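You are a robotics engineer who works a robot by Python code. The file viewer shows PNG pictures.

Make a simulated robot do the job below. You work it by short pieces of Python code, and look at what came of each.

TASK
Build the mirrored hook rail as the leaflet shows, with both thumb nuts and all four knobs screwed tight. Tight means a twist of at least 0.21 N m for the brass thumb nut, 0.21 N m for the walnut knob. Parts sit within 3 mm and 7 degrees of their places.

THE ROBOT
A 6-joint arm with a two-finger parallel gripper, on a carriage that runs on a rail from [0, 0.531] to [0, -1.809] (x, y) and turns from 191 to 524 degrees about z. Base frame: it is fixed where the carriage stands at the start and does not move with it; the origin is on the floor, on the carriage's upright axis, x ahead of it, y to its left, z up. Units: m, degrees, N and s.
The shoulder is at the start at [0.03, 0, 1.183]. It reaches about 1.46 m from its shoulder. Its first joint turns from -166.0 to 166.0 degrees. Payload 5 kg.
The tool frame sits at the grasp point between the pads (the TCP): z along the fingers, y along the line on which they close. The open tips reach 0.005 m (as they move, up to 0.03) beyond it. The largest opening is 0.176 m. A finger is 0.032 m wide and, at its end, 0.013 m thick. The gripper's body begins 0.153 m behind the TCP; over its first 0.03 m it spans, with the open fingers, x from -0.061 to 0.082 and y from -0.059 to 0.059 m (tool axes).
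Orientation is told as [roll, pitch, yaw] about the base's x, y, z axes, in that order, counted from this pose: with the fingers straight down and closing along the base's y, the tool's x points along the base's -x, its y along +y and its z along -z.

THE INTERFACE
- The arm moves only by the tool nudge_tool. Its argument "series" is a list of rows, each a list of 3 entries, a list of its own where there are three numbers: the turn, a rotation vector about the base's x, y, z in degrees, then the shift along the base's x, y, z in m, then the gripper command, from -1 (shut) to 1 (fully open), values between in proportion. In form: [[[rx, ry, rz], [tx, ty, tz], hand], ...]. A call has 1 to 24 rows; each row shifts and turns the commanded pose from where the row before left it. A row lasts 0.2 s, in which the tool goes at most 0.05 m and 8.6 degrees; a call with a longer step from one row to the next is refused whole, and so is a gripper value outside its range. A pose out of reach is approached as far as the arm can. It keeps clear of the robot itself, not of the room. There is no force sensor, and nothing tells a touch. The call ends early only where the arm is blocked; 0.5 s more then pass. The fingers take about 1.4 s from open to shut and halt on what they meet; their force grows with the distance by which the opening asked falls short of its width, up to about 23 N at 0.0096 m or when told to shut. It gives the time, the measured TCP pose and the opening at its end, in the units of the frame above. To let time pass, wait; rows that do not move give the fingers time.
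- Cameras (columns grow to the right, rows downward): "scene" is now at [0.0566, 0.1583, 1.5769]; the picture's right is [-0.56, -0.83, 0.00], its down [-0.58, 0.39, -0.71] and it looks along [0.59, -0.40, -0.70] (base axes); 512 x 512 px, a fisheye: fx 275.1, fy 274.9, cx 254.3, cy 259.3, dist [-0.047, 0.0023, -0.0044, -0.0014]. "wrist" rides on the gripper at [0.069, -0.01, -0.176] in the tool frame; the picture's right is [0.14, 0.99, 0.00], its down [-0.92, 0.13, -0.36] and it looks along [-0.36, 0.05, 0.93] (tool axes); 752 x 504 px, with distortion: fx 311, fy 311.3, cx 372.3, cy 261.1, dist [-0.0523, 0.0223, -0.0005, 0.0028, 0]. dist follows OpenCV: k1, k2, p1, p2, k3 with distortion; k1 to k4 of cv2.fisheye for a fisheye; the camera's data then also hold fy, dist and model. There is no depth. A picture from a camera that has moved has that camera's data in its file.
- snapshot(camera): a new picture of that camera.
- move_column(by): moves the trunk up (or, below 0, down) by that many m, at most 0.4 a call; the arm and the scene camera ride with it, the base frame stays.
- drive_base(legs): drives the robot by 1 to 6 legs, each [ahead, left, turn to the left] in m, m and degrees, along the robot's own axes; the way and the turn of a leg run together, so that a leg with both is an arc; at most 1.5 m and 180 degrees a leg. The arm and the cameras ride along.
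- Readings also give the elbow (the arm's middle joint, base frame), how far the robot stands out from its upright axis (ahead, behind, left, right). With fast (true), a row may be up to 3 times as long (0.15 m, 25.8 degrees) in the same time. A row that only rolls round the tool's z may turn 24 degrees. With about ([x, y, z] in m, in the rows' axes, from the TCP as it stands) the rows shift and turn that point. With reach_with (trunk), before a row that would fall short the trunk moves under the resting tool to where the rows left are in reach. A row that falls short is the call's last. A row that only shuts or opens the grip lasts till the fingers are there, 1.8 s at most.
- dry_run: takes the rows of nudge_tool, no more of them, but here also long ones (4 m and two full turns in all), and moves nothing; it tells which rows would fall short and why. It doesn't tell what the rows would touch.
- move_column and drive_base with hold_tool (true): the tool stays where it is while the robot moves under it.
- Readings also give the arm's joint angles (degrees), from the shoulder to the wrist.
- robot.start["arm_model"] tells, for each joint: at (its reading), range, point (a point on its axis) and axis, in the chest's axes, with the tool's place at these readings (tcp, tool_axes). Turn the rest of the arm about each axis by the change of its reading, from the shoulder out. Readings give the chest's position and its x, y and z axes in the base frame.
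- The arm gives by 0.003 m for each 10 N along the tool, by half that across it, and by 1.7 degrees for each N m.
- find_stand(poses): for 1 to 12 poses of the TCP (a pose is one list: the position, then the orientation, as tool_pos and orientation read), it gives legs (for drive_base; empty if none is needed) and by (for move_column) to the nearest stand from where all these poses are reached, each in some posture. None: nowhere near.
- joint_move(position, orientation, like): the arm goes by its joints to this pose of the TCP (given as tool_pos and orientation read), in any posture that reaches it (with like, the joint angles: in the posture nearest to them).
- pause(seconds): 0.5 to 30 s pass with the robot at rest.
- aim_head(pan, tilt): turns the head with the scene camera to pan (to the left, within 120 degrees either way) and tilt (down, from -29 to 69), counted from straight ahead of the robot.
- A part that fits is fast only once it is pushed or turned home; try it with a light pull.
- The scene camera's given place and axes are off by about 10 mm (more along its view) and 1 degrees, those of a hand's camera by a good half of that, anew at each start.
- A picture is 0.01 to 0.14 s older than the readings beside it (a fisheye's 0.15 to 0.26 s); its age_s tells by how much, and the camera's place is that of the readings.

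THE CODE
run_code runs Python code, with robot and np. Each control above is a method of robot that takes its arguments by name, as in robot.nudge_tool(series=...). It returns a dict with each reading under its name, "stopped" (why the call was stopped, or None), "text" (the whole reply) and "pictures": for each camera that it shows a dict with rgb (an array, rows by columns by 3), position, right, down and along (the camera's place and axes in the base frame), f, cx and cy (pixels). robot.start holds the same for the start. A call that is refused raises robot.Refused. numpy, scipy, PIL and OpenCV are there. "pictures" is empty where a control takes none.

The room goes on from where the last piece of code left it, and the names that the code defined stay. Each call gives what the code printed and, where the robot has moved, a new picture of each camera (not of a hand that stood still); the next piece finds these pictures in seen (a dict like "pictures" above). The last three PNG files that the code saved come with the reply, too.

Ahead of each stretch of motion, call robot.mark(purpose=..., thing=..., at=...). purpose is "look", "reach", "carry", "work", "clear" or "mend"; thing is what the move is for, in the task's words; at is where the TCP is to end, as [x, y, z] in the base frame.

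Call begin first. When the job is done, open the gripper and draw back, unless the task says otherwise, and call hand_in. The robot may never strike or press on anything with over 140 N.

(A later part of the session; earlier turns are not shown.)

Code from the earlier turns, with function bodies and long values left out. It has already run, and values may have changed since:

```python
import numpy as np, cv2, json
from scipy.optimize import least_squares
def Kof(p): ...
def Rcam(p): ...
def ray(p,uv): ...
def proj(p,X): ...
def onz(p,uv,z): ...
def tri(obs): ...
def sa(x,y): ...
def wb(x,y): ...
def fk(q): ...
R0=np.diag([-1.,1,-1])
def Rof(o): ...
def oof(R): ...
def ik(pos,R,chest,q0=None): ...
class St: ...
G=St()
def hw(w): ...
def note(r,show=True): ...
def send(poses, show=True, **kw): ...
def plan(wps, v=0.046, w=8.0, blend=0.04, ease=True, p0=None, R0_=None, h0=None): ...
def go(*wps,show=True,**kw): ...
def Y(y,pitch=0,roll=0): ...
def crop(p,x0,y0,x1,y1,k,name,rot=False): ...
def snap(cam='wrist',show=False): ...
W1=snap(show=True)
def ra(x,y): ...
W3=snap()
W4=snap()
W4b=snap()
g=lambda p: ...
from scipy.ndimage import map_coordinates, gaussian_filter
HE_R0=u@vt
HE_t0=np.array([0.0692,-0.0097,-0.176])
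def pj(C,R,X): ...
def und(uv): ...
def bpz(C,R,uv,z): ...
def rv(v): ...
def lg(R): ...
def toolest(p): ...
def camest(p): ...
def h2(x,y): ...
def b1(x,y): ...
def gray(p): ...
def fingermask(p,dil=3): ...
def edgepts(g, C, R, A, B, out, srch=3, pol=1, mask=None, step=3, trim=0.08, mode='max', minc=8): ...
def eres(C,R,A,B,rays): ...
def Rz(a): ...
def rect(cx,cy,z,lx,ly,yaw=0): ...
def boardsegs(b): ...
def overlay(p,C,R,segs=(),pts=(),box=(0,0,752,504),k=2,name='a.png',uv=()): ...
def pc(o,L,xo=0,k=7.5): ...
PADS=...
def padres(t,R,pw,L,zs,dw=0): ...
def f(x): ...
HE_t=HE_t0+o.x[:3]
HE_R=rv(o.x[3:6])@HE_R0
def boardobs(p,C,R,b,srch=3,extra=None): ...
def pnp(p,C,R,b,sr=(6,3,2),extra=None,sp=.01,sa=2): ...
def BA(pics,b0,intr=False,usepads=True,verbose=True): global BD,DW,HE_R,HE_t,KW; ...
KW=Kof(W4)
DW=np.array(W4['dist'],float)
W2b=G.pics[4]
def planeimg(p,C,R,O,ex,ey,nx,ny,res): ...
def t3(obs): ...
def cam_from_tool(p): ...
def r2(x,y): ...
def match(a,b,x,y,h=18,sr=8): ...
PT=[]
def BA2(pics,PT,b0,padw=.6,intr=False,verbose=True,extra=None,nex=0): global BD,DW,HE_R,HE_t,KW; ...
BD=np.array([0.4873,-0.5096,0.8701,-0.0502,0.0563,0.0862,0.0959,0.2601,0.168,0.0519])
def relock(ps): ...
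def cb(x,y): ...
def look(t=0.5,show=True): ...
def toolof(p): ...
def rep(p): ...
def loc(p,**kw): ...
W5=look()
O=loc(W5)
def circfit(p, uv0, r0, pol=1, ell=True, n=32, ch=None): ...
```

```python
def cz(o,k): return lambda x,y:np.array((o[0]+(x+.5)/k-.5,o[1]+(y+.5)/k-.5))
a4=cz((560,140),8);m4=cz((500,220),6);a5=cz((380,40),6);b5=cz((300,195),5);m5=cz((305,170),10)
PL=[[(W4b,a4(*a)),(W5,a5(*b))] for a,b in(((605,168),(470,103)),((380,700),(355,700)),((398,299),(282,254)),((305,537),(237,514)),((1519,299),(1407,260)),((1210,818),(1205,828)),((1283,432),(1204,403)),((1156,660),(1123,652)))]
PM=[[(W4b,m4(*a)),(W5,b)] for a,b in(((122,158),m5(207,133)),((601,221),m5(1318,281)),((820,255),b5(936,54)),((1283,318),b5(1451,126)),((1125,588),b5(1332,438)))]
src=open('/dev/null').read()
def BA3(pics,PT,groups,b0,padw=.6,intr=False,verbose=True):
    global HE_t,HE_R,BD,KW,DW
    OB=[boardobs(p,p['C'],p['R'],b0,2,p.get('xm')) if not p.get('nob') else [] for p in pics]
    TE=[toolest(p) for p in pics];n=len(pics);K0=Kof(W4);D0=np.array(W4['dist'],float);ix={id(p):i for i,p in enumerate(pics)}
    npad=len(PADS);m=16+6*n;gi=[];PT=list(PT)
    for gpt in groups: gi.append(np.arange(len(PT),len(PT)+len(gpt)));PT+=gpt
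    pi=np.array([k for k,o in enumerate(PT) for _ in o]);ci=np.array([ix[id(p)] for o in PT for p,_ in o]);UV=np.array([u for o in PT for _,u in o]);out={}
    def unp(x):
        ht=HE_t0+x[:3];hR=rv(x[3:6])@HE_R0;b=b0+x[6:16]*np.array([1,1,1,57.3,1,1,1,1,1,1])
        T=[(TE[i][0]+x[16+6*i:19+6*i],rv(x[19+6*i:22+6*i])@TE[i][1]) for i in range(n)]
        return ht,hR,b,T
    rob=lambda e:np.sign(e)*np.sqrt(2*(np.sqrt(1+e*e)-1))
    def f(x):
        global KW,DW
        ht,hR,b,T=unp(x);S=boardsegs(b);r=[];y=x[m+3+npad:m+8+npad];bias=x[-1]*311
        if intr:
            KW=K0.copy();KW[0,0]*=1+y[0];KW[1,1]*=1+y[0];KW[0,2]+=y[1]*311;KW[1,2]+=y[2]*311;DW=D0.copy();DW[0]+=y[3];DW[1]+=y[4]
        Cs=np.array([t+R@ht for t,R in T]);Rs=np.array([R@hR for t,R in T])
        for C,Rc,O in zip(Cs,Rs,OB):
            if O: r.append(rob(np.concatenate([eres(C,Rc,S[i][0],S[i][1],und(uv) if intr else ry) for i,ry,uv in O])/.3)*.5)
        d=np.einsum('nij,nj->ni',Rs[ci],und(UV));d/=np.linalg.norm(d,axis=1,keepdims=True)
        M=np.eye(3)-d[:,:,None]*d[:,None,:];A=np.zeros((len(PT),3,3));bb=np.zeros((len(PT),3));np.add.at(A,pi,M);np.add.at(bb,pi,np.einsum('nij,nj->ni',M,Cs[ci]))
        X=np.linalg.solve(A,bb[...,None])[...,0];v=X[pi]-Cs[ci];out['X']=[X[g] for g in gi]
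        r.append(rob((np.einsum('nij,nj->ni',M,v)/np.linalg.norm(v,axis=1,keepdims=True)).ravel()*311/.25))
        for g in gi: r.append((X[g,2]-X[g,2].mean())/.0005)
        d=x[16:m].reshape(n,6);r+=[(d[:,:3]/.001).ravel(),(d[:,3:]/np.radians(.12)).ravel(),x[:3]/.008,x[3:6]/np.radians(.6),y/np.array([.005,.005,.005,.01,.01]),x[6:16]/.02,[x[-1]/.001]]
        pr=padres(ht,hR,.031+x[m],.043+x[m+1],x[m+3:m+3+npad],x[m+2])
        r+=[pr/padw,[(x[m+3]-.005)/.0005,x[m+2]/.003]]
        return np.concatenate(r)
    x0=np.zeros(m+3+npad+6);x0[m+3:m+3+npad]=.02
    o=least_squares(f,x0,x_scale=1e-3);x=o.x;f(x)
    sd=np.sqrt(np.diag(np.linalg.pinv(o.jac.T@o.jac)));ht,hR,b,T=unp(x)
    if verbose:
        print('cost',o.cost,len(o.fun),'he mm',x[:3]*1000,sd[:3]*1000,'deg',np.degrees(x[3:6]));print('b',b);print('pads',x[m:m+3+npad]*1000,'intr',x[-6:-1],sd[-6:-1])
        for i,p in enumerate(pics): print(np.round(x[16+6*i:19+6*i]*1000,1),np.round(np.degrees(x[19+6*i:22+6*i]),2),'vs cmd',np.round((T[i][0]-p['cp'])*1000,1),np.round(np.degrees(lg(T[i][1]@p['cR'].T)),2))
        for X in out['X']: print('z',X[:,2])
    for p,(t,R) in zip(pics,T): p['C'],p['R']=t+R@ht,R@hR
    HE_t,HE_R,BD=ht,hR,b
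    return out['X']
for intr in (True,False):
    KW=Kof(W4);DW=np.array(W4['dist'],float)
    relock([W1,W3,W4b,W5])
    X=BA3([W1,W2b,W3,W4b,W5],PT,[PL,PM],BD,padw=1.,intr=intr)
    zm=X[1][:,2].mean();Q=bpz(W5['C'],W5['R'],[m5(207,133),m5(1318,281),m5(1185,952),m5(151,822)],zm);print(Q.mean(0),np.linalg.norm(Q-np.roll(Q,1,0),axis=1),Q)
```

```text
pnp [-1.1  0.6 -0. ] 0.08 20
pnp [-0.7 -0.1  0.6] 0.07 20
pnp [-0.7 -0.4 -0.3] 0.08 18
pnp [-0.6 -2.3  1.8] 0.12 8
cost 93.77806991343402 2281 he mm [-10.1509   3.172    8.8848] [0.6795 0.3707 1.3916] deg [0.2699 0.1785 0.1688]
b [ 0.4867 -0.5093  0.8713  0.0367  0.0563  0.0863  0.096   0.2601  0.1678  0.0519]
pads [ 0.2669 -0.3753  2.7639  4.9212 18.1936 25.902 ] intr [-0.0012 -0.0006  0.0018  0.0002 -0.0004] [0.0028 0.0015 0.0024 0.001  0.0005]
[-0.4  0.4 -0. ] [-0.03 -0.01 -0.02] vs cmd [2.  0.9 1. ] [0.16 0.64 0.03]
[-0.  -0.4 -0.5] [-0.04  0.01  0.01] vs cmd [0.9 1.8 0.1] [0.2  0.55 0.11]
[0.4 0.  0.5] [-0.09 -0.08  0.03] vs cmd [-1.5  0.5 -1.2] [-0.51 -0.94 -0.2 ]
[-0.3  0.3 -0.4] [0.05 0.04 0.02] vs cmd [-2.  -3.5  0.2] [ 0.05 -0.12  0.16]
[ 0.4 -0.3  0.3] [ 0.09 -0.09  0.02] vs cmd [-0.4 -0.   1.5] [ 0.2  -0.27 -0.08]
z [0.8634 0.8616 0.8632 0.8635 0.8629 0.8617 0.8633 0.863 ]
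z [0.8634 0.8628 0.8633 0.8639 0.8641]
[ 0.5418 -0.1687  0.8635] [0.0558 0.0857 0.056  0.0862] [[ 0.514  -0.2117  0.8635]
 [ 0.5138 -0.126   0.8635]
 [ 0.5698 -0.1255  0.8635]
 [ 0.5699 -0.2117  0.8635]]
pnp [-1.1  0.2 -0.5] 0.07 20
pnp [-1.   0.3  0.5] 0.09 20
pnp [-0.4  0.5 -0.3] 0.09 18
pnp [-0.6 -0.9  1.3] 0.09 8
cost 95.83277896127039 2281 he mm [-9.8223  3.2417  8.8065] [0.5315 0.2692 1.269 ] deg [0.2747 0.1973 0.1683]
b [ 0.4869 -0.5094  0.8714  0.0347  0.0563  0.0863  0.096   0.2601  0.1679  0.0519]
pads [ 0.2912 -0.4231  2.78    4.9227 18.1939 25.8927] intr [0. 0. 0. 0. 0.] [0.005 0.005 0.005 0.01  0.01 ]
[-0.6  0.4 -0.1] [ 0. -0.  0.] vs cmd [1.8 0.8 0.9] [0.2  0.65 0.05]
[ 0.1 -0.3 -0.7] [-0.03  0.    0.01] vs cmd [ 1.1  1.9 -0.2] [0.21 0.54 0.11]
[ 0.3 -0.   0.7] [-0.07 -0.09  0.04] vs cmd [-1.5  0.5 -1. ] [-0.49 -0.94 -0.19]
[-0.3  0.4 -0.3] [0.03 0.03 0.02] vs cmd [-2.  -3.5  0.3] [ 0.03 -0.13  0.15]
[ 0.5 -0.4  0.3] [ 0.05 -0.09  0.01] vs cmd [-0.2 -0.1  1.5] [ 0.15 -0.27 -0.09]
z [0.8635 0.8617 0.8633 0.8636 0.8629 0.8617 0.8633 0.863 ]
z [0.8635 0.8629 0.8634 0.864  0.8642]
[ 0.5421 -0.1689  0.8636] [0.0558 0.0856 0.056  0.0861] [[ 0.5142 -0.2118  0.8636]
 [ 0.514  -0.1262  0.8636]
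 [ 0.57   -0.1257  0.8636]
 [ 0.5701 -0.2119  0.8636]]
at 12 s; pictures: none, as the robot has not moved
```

```python
def drop(p,top,ztop,bot):
    X=bpz(p['C'],p['R'],[top],ztop)[0]
    o=least_squares(lambda d:pj(p['C'],p['R'],X-[0,0,d[0]])[0]-bot,[0.003],x_scale=1e-3);return X,round(o.x[0]*1000,1),np.round(o.fun,1)
c5=cz((0,30),5)
print('mirror',drop(W4b,m4(820,255),.8635,m4(805,248)),drop(W4b,m4(692,533),.8635,m4(679,524)),drop(W5,b5(735,812),.8635,b5(725,801)))
print('pocket',drop(W5,c5(171,146),.8714,c5(215,157)),drop(W5,c5(283,602),.8714,c5(320,598)))
print('plate',drop(W4b,a4(1215,258),.863,a4(1188,255)),drop(W4b,a4(940,777),.863,a4(914,772)))
print('board',drop(W5,c5(1383,100),.8714,c5(1427,100)))
d3=cz((190,0),2.7);d4=cz((300,140),7.5)
print('stud+',t3([(W5['C'],W5['R'],c5(1003,497)),(W4b['C'],W4b['R'],d4(1168,556)),(W3['C'],W3['R'],d3(1420,692))]))
print('stud+ base',bpz(W5['C'],W5['R'],[c5(1075,502)],.8714),bpz(W4b['C'],W4b['R'],[d4(1136,519)],.8714))
print('mat',t3([(W5['C'],W5['R'],h2(172,486)),(W4b['C'],W4b['R'],np.array(h2(629,573))-[.95,.12])]))
# pad tips in this view
for w,l,rr in PADS:
    for sg,uv in((-1,l),(1,rr)):
        d=und(uv[:2])@HE_R.T;X=HE_t+d*((np.array([.0156,-.0156])-HE_t[0])/d[:,0])[:,None]
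        X2=HE_t+d*((sg*(w+.0028)/2-HE_t[1])/d[:,1])[:,None];print(w,sg,X2.ravel())
```

```text
mirror (array([ 0.5144, -0.086 ,  0.8635]), np.float64(3.3), array([-0.,  0.])) (array([ 0.5693, -0.0851,  0.8635]), np.float64(3.3), array([ 0., -0.])) (array([ 0.6596, -0.0853,  0.8635]), np.float64(3.8), array([ 1.1, -0.4]))
pocket (array([ 0.4586, -0.4083,  0.8714]), np.float64(5.3), array([-0. ,  0.2])) (array([ 0.5147, -0.4086,  0.8714]), np.float64(5.6), array([0. , 0.7]))
plate (array([ 0.4196, -0.0567,  0.863 ]), np.float64(3.0), array([-0. ,  0.1])) (array([ 0.4829, -0.0568,  0.863 ]), np.float64(3.4), array([ 0.1, -0.3]))
board (array([ 0.4327, -0.2497,  0.8714]), np.float64(10.9), array([-4.1,  4.4]))
stud+ (array([ 0.4866, -0.2916,  0.8905]), [[0.0, 0.2], [0.0, -0.3], [-0.0, 0.2]])
stud+ base [[ 0.4866 -0.2914  0.8714]] [[ 0.4864 -0.291   0.8714]]
mat (array([ 0.5906, -0.414 ,  0.8583]), [[0.1, -0.4], [-0.1, 0.3]])
0.1756 -1 [ 0.0154 -0.0892  0.0048 -0.0163 -0.0892  0.0057]
0.1756 1 [ 0.0153  0.0892  0.0052 -0.0162  0.0892  0.0052]
0.1399 -1 [ 0.0151 -0.0713  0.0194 -0.0171 -0.0713  0.0195]
0.1399 1 [ 0.0152  0.0713  0.0188 -0.0163  0.0713  0.0193]
0.1051 -1 [ 0.0145 -0.0539  0.0293 -0.018  -0.0539  0.0295]
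0.1051 1 [ 0.0149  0.0539  0.0272 -0.0171  0.054   0.0275]
at 12 s; pictures: none, as the robot has not moved
```

```python
def tipz(w): return 0.0303-(0.0877-np.sqrt(0.0877**2-(w/2-0.0259)**2))
PLX=X[0];PMX=X[1]
def padsegs(t,R,w,L=.043):
    S=[]
    for sg in(-1,1):
        k=[t+R@np.array([a*.0156,sg*w/2,tipz(w)-b]) for a,b in((1,0),(-1,0),(-1,L),(1,L))]
        S+=[(k[i],k[(i+1)%4]) for i in range(4)]
    return S
robot.mark(purpose='reach',thing='first mirror',at=[0.542,-0.169,0.888])
r=go(([0.542,-0.169,0.900],),([0.542,-0.169,0.888],),v=0.018)
W6=look();O=loc(W6)
t,R=toolof(W6)
overlay(W6,W6['C'],W6['R'],segs=rect(.5421,-.1689,.8635,.0555,.0855)+padsegs(t,R,.1022),pts=list(PLX)+list(PMX),box=(250,0,680,330),k=3.4)
```

```text
t 12.8 pos [0.5427, -0.1686, 0.8875] ori [0.0, -0.2, 0.0] grip 0.102 | err mm [ 0.7  0.4 -0.5] deg [ 0.  -0.2  0. ] q [18.3, 36.4, 0.0, 134.8, 0.5, 8.5, -18.8] stopped None wi 9
t 13.3 pos [0.5426, -0.1686, 0.8874] ori [0.0, -0.2, 0.0] grip 0.102 | err mm [ 0.6  0.4 -0.6] deg [ 0.  -0.2  0. ] q [18.3, 36.4, 0.0, 134.9, 0.7, 8.5, -19.0] stopped None wi 9
pnp [-1.3 -0.5  2.2] [ 0.28 -0.12  0.1 ] 0.08 5
tool [ 0.5407 -0.168   0.8892] ori [ 0.27 -0.33  0.14] vs cmd [-1.3  1.   1.2] [ 0.27 -0.33  0.14]
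Traceback (most recent call last):
  File "code23", line 14, in <module>
    overlay(W6,W6['C'],W6['R'],segs=rect(.5421,-.1689,.8635,.0555,.0855)+padsegs(t,R,.1022),pts=list(PLX)+list(PMX),box=(250,0,680,330),k=3.4)
    ~~~~~~~^^^^^^^^^^^^^^^^^^^^^^^^^^^^^^^^^^^^^^^^^^^^^^^^^^^^^^^^^^^^^^^^^^^^^^^^^^^^^^^^^^^^^^^^^^^^^^^^^^^^^^^^^^^^^^^^^^^^^^^^^^^^^^^^^^^
  File "code12", line 53, in overlay
    for X in pts: cv2.circle(im,tuple(int(v) for v in f(pj(C,R,X))[0]),32,(0,255,0),-1,cv2.LINE_AA,4)
                                                        ~~^^^^^^^
  File "code11", line 7, in pj
    c=(np.asarray(X,float).reshape(-1,3)-C)@R
       ~~~~~~~~~~~~~~~~~~~~~~~~~~~^^^^^^
ValueError: cannot reshape array of size 1 into shape (3)
at 13 s; pictures: scene, wrist
```

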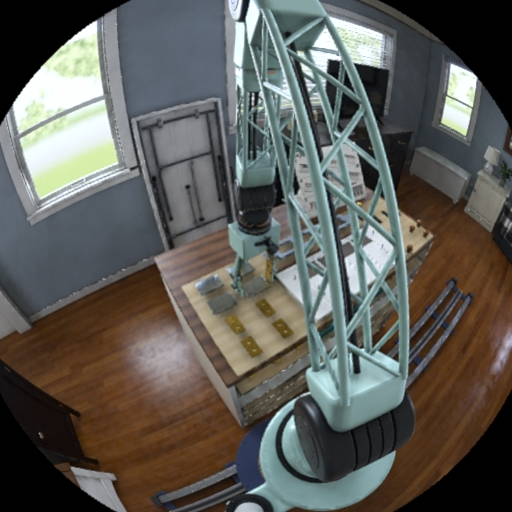

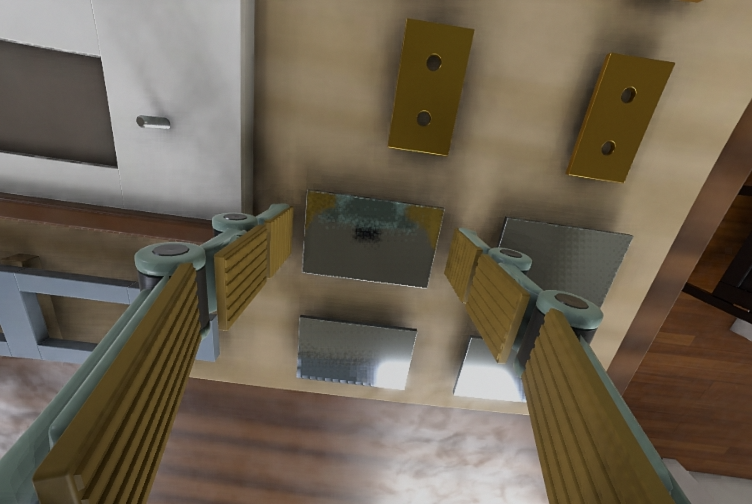

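```python
PLX=np.array([t3([(p['C'],p['R'],u) for p,u in o])[0] for o in PL]);PMX=np.array([t3([(p['C'],p['R'],u) for p,u in o])[0] for o in PM])
print(PLX,PMX)
overlay(W6,W6['C'],W6['R'],segs=rect(.5421,-.1689,.8635,.0555,.0855)+padsegs(t,R,.1022),pts=list(PLX)+list(PMX),box=(260,170,500,320),k=6.2)
overlay(W6,W6['C'],W6['R'],pts=list(PLX)+list(PMX),box=(380,10,680,250),k=5,name='b.png')
```

```text
[[ 0.4197 -0.1311  0.8635]
 [ 0.4838 -0.1302  0.8617]
 [ 0.4372 -0.1489  0.8633]
 [ 0.4653 -0.1489  0.8636]
 [ 0.4195 -0.0205  0.8629]
 [ 0.4836 -0.0193  0.8617]
 [ 0.4371 -0.0385  0.8633]
 [ 0.4651 -0.0381  0.863 ]] [[ 0.5144 -0.2118  0.8635]
 [ 0.514  -0.126   0.8629]
 [ 0.5144 -0.086   0.8634]
 [ 0.5142 -0.0012  0.864 ]
 [ 0.5691 -0.0008  0.8642]]
at 13 s; pictures: a.png, b.png
```

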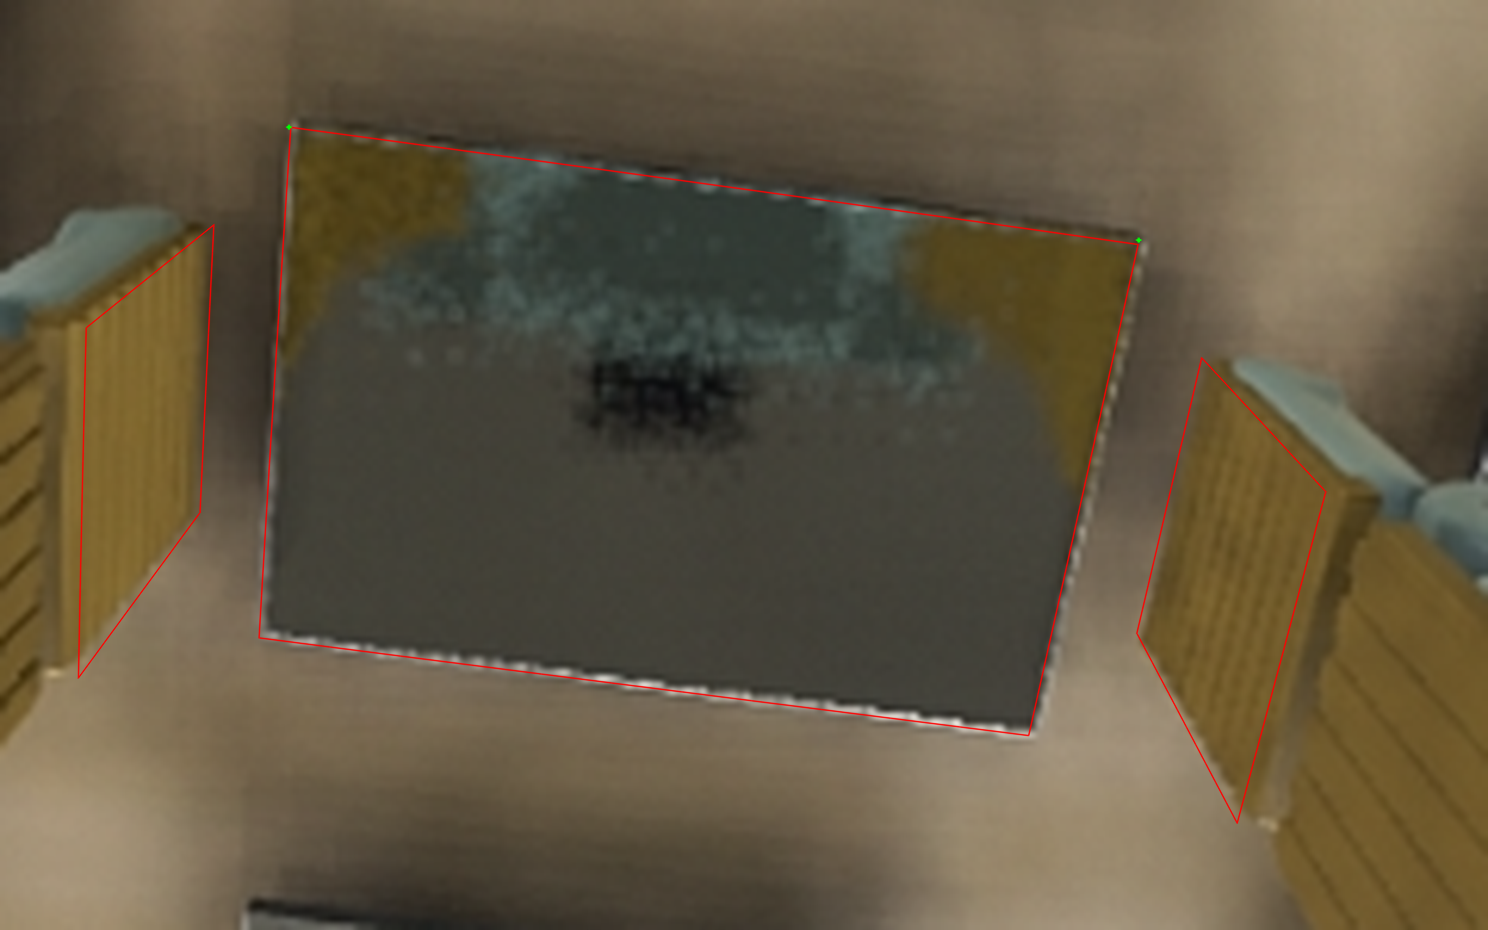

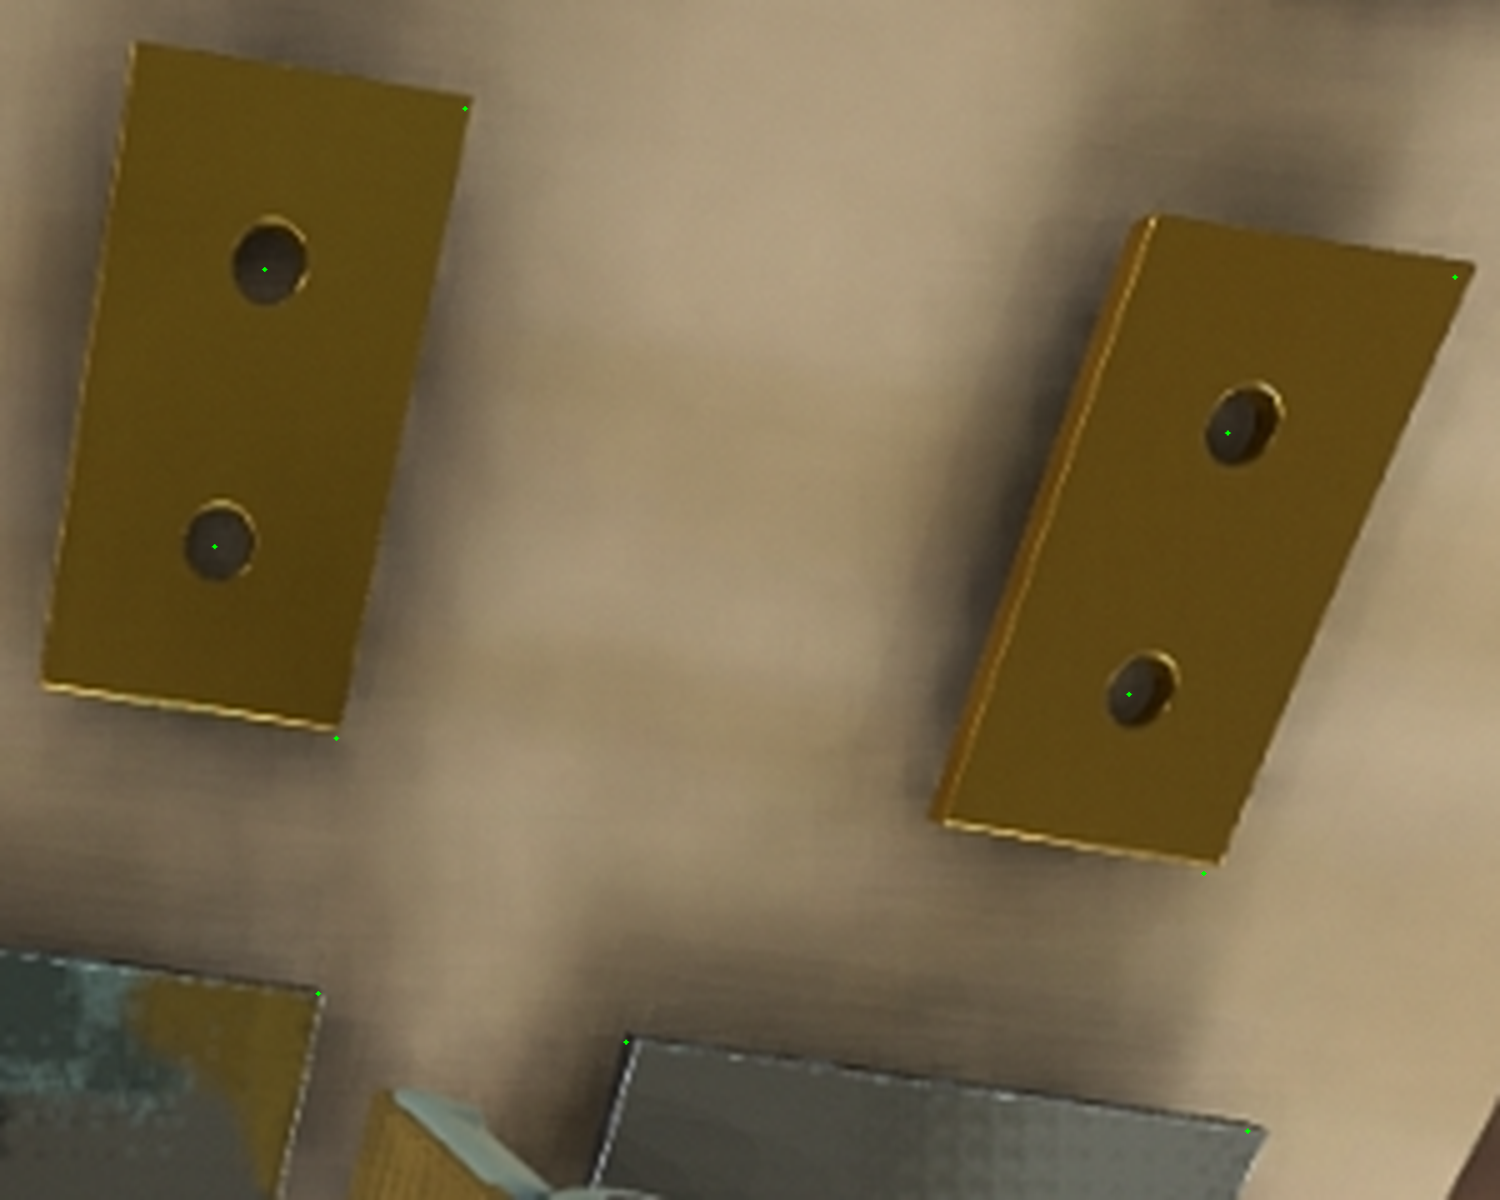

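```python
a6=cz((260,170),6.2);b6=cz((380,10),5)
for o,u in zip(PL,[(474,97),(340,734),(271,260),(220,540),(1477,264),(1223,866),(1246,423),(1144,688)]): o.append((W6,b6(*u)))
for o,u in zip(PM,[a6(292,124),a6(1149,240),b6(637,1038),b6(1266,1128)]): o.append((W6,u))
PM.append([(W5,m5(1185,952)),(W6,a6(1034,738))]);PM.append([(W5,m5(151,822)),(W6,a6(262,636))])
XX=BA3([W1,W2b,W3,W4b,W5,W6],PT,[PL,PM[:5]],BD,padw=1.)
rep(W6)
zm=XX[1][:,2].mean();Q=bpz(W6['C'],W6['R'],[a6(292,124),a6(1149,240),a6(1034,738),a6(262,636)],zm);print(Q.mean(0),np.linalg.norm(Q-np.roll(Q,1,0),axis=1))
t,R=toolof(W6);print('mirror in tool',(Q-t)@R,'tip at .085',tipz(.085))
```

```text
cost 105.62114012567741 2478 he mm [-9.8306  3.2673  8.6526] [0.5243 0.2546 1.2563] deg [0.2789 0.2202 0.1822]
b [ 0.4868 -0.5094  0.8713  0.0206  0.0563  0.0863  0.096   0.2601  0.1679  0.0519]
pads [ 0.3153 -0.3741  2.902   4.9289 18.2354 25.967 ] intr [0. 0. 0. 0. 0.] [0.005 0.005 0.005 0.01  0.01 ]
[-0.5  0.3 -0.2] [ 0. -0.  0.] vs cmd [1.9 0.8 0.8] [0.19 0.65 0.05]
[ 0.2 -0.5 -0.9] [-0.04  0.    0.01] vs cmd [ 1.1  1.8 -0.4] [0.2  0.54 0.11]
[ 0.3 -0.   0.5] [-0.07 -0.09  0.04] vs cmd [-1.5  0.4 -1.2] [-0.49 -0.94 -0.19]
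[-0.2  0.3 -0.4] [0.05 0.04 0.03] vs cmd [-1.9 -3.5  0.2] [ 0.05 -0.12  0.16]
[ 0.6 -0.3  0.2] [ 0.06 -0.09  0.02] vs cmd [-0.2 -0.   1.4] [ 0.17 -0.28 -0.08]
[-0.4  0.1  0.8] [-0.02  0.   -0.05] vs cmd [-0.6  0.6 -0.3] [-0.03 -0.21 -0.  ]
z [0.8633 0.8618 0.8632 0.8634 0.8627 0.8617 0.8631 0.8629]
z [0.8633 0.8625 0.8632 0.8637 0.8639]
tool [ 0.5414 -0.1684  0.8877] ori [-0.03 -0.21 -0.  ] vs cmd [-0.6  0.6 -0.3] [-0.03 -0.21 -0.  ]
[ 0.542  -0.1689  0.8633] [0.0553 0.0859 0.0559 0.0853]
mirror in tool [[ 0.0272 -0.0433  0.0242]
 [ 0.0273  0.0425  0.0242]
 [-0.0286  0.042   0.0244]
 [-0.0281 -0.0433  0.0244]] tip at .085 0.02871463290289287
at 13 s; pictures: none, as the robot has not moved
```

```python
r=send([(G.p+[0.0004,-0.0003,0.0012],G.R,hw(0.090)),(G.p+[0.0004,-0.0003,0.0012],G.R,hw(0.078)),(G.p+[0.0004,-0.0003,0.0012],G.R,hw(0.078))])
W7=look()
crop(W7,260,170,500,320,6.2,'a.png')
```

```text
t 14.4 pos [0.5405, -0.1689, 0.8886] ori [0.0, -0.2, 0.0] grip 0.0848 | err mm [-1.9  0.4 -0.6] deg [ 0.  -0.2  0. ] q [18.3, 36.3, 0.0, 134.9, 0.6, 8.6, -18.9] stopped None wi 10
t 14.9 pos [0.5405, -0.1689, 0.8886] ori [0.0, -0.2, 0.0] grip 0.0848 | err mm [-1.9  0.4 -0.6] deg [ 0.  -0.2  0. ] q [18.3, 36.3, 0.0, 134.9, 0.6, 8.6, -18.9] stopped None wi 10
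at 15 s; pictures: scene, wrist, a.png
```

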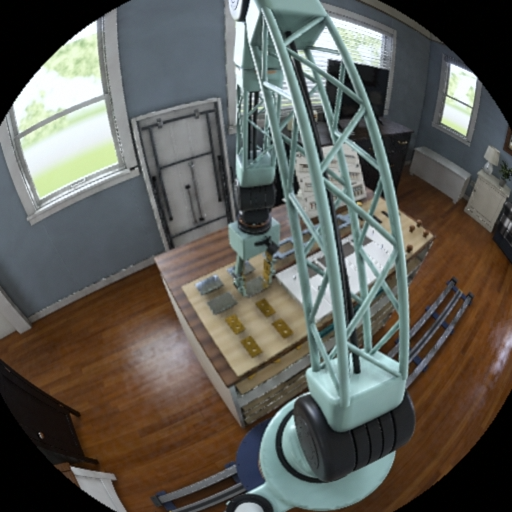

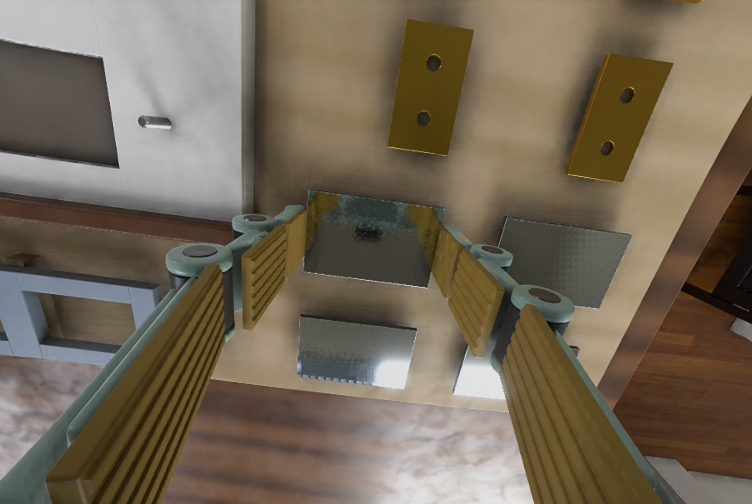

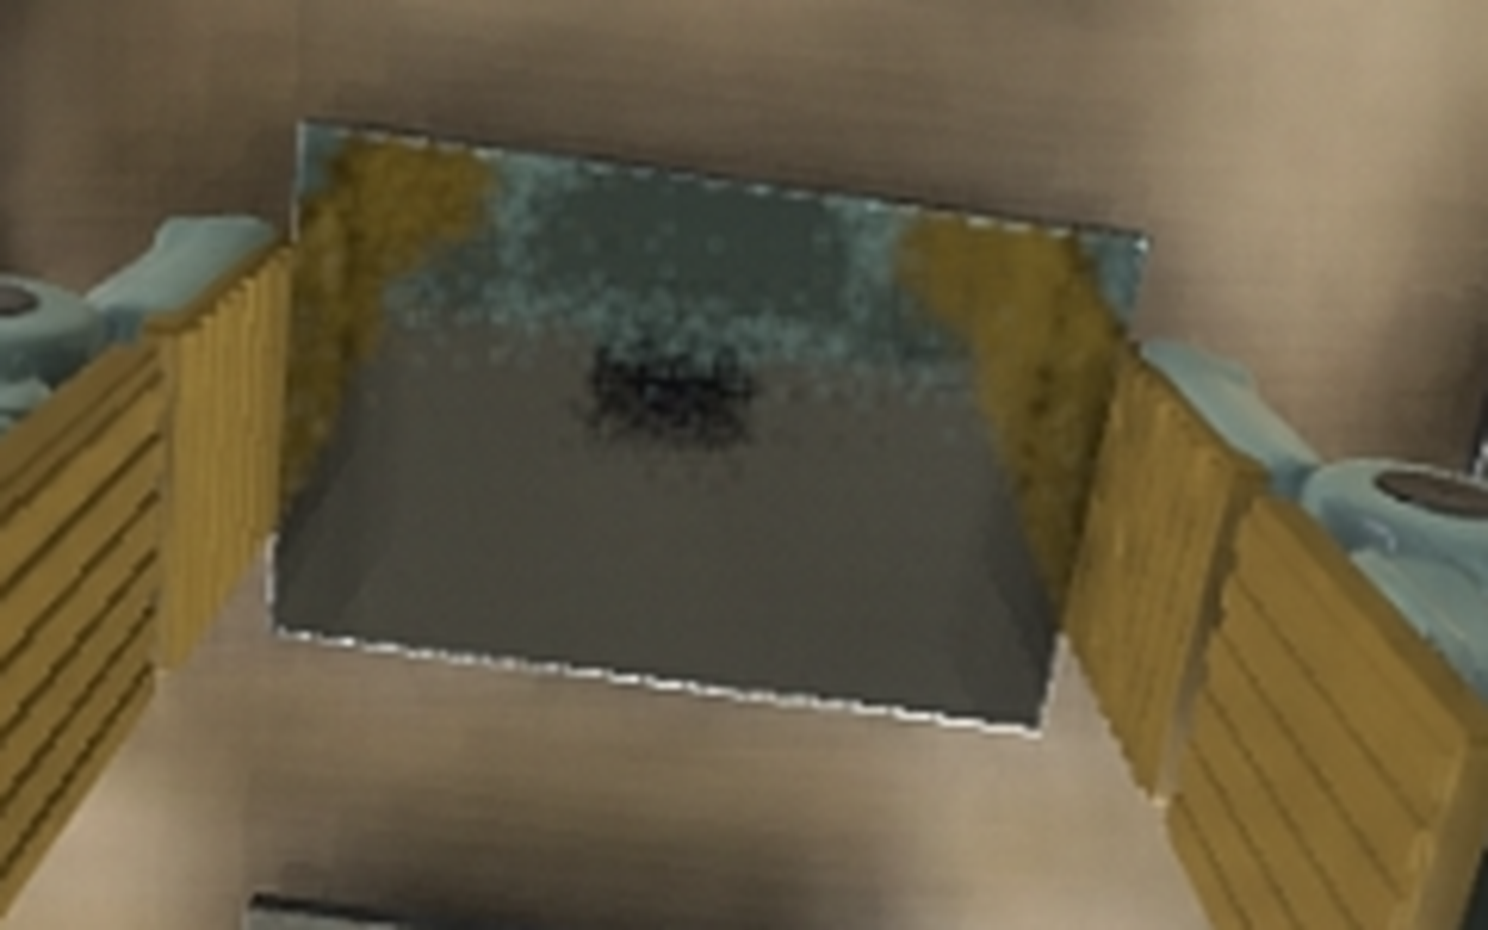

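```python
def intool(uv,zt):
    d=und(uv)@HE_R.T;return HE_t+d*((zt-HE_t[2])/d[:,2])[:,None]
MZ=0.0252
Qm=intool([a6(301,123),a6(1151,237),a6(1038,736),a6(271,633)],MZ);print(Qm,Qm.mean(0),np.linalg.norm(Qm-np.roll(Qm,1,0),axis=1))
def pocket(i): return np.array([BD[0],BD[1],BD[2]])+Rz(BD[3])@np.array([0,(i-1.5)*BD[6],0])
def heldmask(Q,d=5):
    m=np.zeros((504,752),np.uint8);cv2.fillConvexPoly(m,cv2.convexHull(np.round(pj(HE_t,HE_R,Q)).astype(np.int32)),1)
    return cv2.dilate(m,np.ones((2*d+1,2*d+1),np.uint8))>0
tg=pocket(3)-R0@Qm.mean(0);print(tg)
robot.mark(purpose='carry',thing='first mirror',at=(tg+[0,0,.003]).tolist())
r=go((G.p+[0,0,0.055],),([tg[0],tg[1],0.945],),(tg+[0,0,0.022],),(tg+[0,0,0.011],),v=0.035,blend=0.025)
W8=look();W8['xm']=heldmask(Qm);O=loc(W8,extra=W8['xm'])
t,R=toolof(W8);Qw=Qm@R.T+t;print('mirror-pocket mm',(Qw.mean(0)-pocket(3))*1000)
overlay(W8,W8['C'],W8['R'],segs=[(Qw[i],Qw[(i+1)%4]) for i in range(4)],uv=np.vstack([o[2] for o in O]),box=(260,150,500,320),k=6.2)
```

```text
[[ 0.0272 -0.0426  0.0252]
 [ 0.0274  0.0429  0.0252]
 [-0.0287  0.0426  0.0252]
 [-0.028  -0.0424  0.0252]] [-0.0005  0.0001  0.0252] [0.0552 0.0856 0.0561 0.085 ]
[ 0.4863 -0.3656  0.8965]
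t 17.4 pos [0.4855, -0.3654, 0.9076] ori [0.0, 0.0, 0.3] grip 0.0848 | err mm [-0.8  0.2  0.1] deg [-0.  -0.   0.3] q [38.7, 35.9, 0.0, 128.9, -0.2, 15.3, -38.7] stopped None wi 11
t 17.9 pos [0.4859, -0.3656, 0.9077] ori [0.0, 0.0, 0.2] grip 0.0848 | err mm [-0.4 -0.   0.2] deg [-0.  -0.   0.2] q [38.7, 35.8, 0.0, 128.8, -0.1, 15.4, -38.8] stopped None wi 11
pnp [0.1 0.5 0.5] [0.04 0.01 0.02] 0.1 11
tool [ 0.4858 -0.3653  0.9079] ori [0.04 0.03 0.19] vs cmd [-0.5  0.2  0.3] [0.04 0.03 0.19]
mirror-pocket mm [-0.4894  0.2257 11.3386]
at 18 s; pictures: scene, wrist, a.png
```

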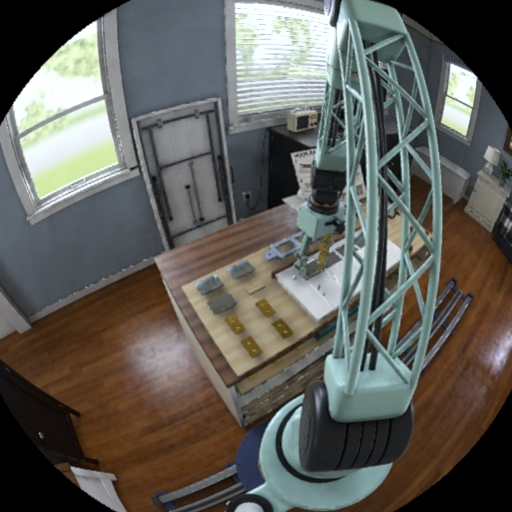

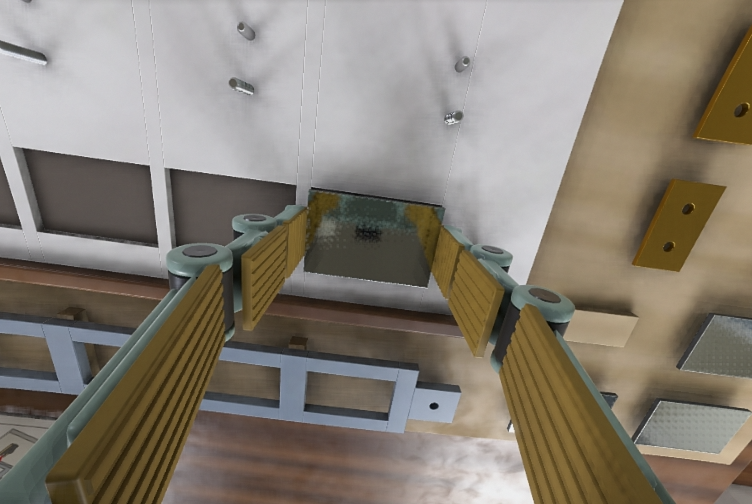

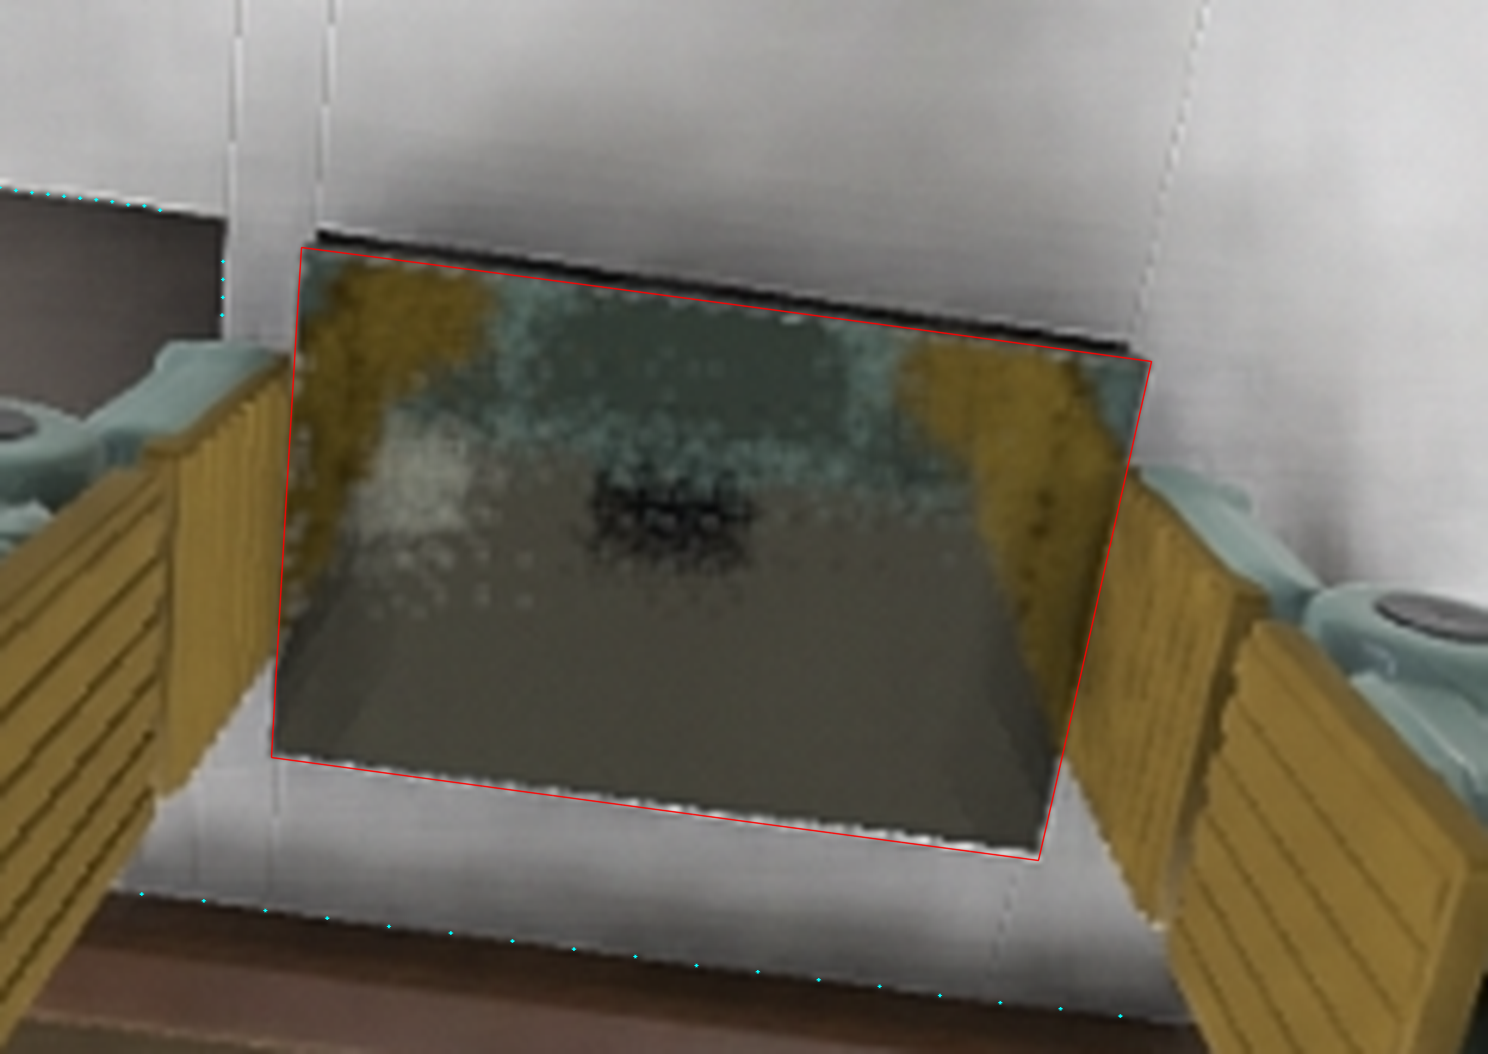

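```python
Qm=np.array([[.0275,-.0425,0],[.0275,.0425,0],[-.0275,.0425,0],[-.0275,-.0425,0]])+[-0.00025,0.0001,MZ]
r=go((G.p+[0.0007,-0.0002,-0.0082],Rz(-0.15)@G.R),v=0.004)
W9=look();W9['xm']=heldmask(Qm);O=loc(W9,extra=W9['xm'])
t,R=toolof(W9);Qw=Qm@R.T+t;print('mirror-pocket mm',(Qw.mean(0)-pocket(3))*1000)
crop(W9,260,150,500,320,6.2,'a.png')
```

```text
t 19.0 pos [0.488, -0.3656, 0.9006] ori [0.0, 0.0, 0.2] grip 0.0848 | err mm [1.  0.2 1.3] deg [-0.   -0.    0.35] q [38.7, 36.7, 0.0, 128.8, 0.0, 14.5, -38.8] stopped None wi 12
t 19.5 pos [0.4879, -0.3656, 0.9005] ori [0.0, 0.0, 0.2] grip 0.0848 | err mm [0.9 0.2 1.2] deg [-0.   -0.    0.35] q [38.7, 36.7, 0.0, 128.8, 0.0, 14.5, -38.8] stopped None wi 12
pnp [ 0.  -0.5 -0.5] [0.03 0.05 0.02] 0.09 10
tool [ 0.4868 -0.366   0.8995] ori [0.04 0.02 0.19] vs cmd [-0.2 -0.3  0.2] [0.04 0.02 0.34]
mirror-pocket mm [ 0.2167 -0.4635  2.9735]
at 19 s; pictures: scene, wrist, a.png
```

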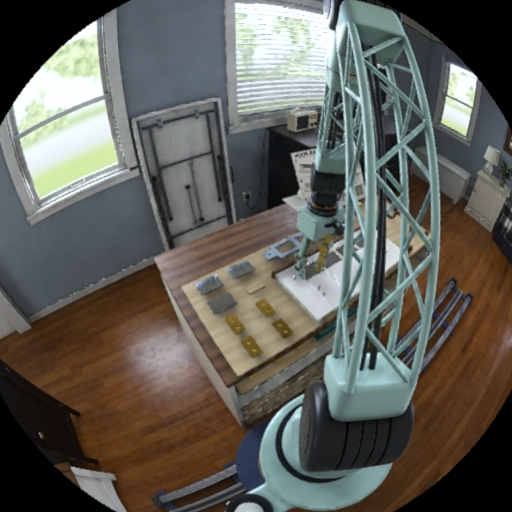

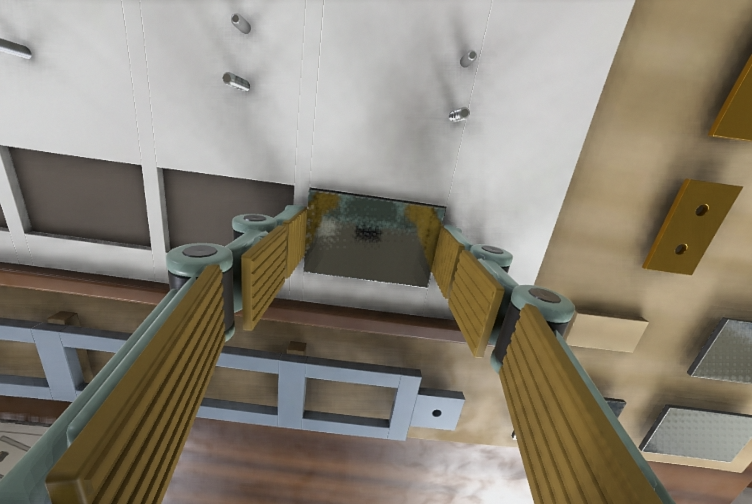

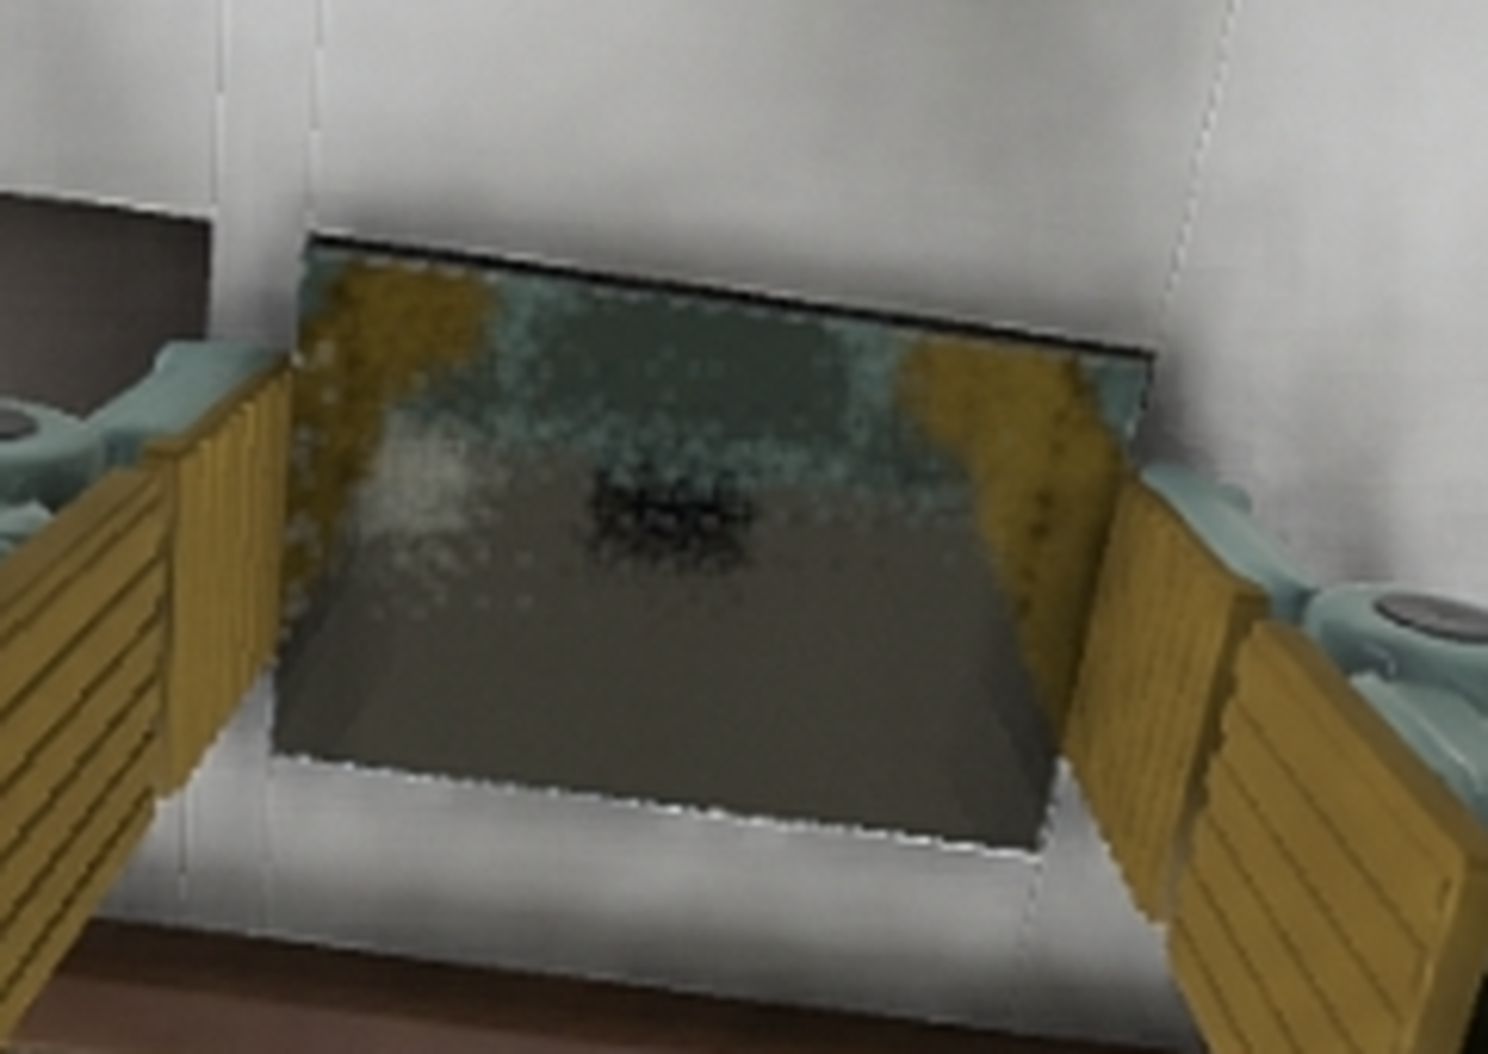

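```python
p1=G.p+[-0.0001,0.0006,-0.0003]
r=send([(p1,G.R,G.h)]*2+[(p1,G.R,hw(0.094))])
W10=look();W10['xm']=heldmask(Qm);O=loc(W10,extra=W10['xm'])
crop(W10,260,150,500,320,6.2,'a.png')
```

```text
t 20.5 pos [0.4856, -0.3652, 0.8994] ori [0.0, 0.1, 0.0] grip 0.0942 | err mm [-1.3 -0.   0.4] deg [0.   0.1  0.15] q [38.7, 36.7, 0.0, 129.0, 0.0, 14.3, -38.6] stopped None wi 13
t 21.0 pos [0.4856, -0.3652, 0.8995] ori [0.0, 0.1, 0.0] grip 0.0942 | err mm [-1.3 -0.   0.5] deg [0.   0.1  0.15] q [38.7, 36.7, 0.0, 129.0, 0.0, 14.3, -38.6] stopped None wi 13
pnp [ 0.5 -0.6 -0.6] [ 0.1  -0.06  0.05] 0.09 9
tool [ 0.4859 -0.3654  0.8985] ori [ 0.04 -0.01 -0.01] vs cmd [-1.  -0.3 -0.5] [ 0.04 -0.01  0.14]
at 21 s; pictures: scene, wrist, a.png
```

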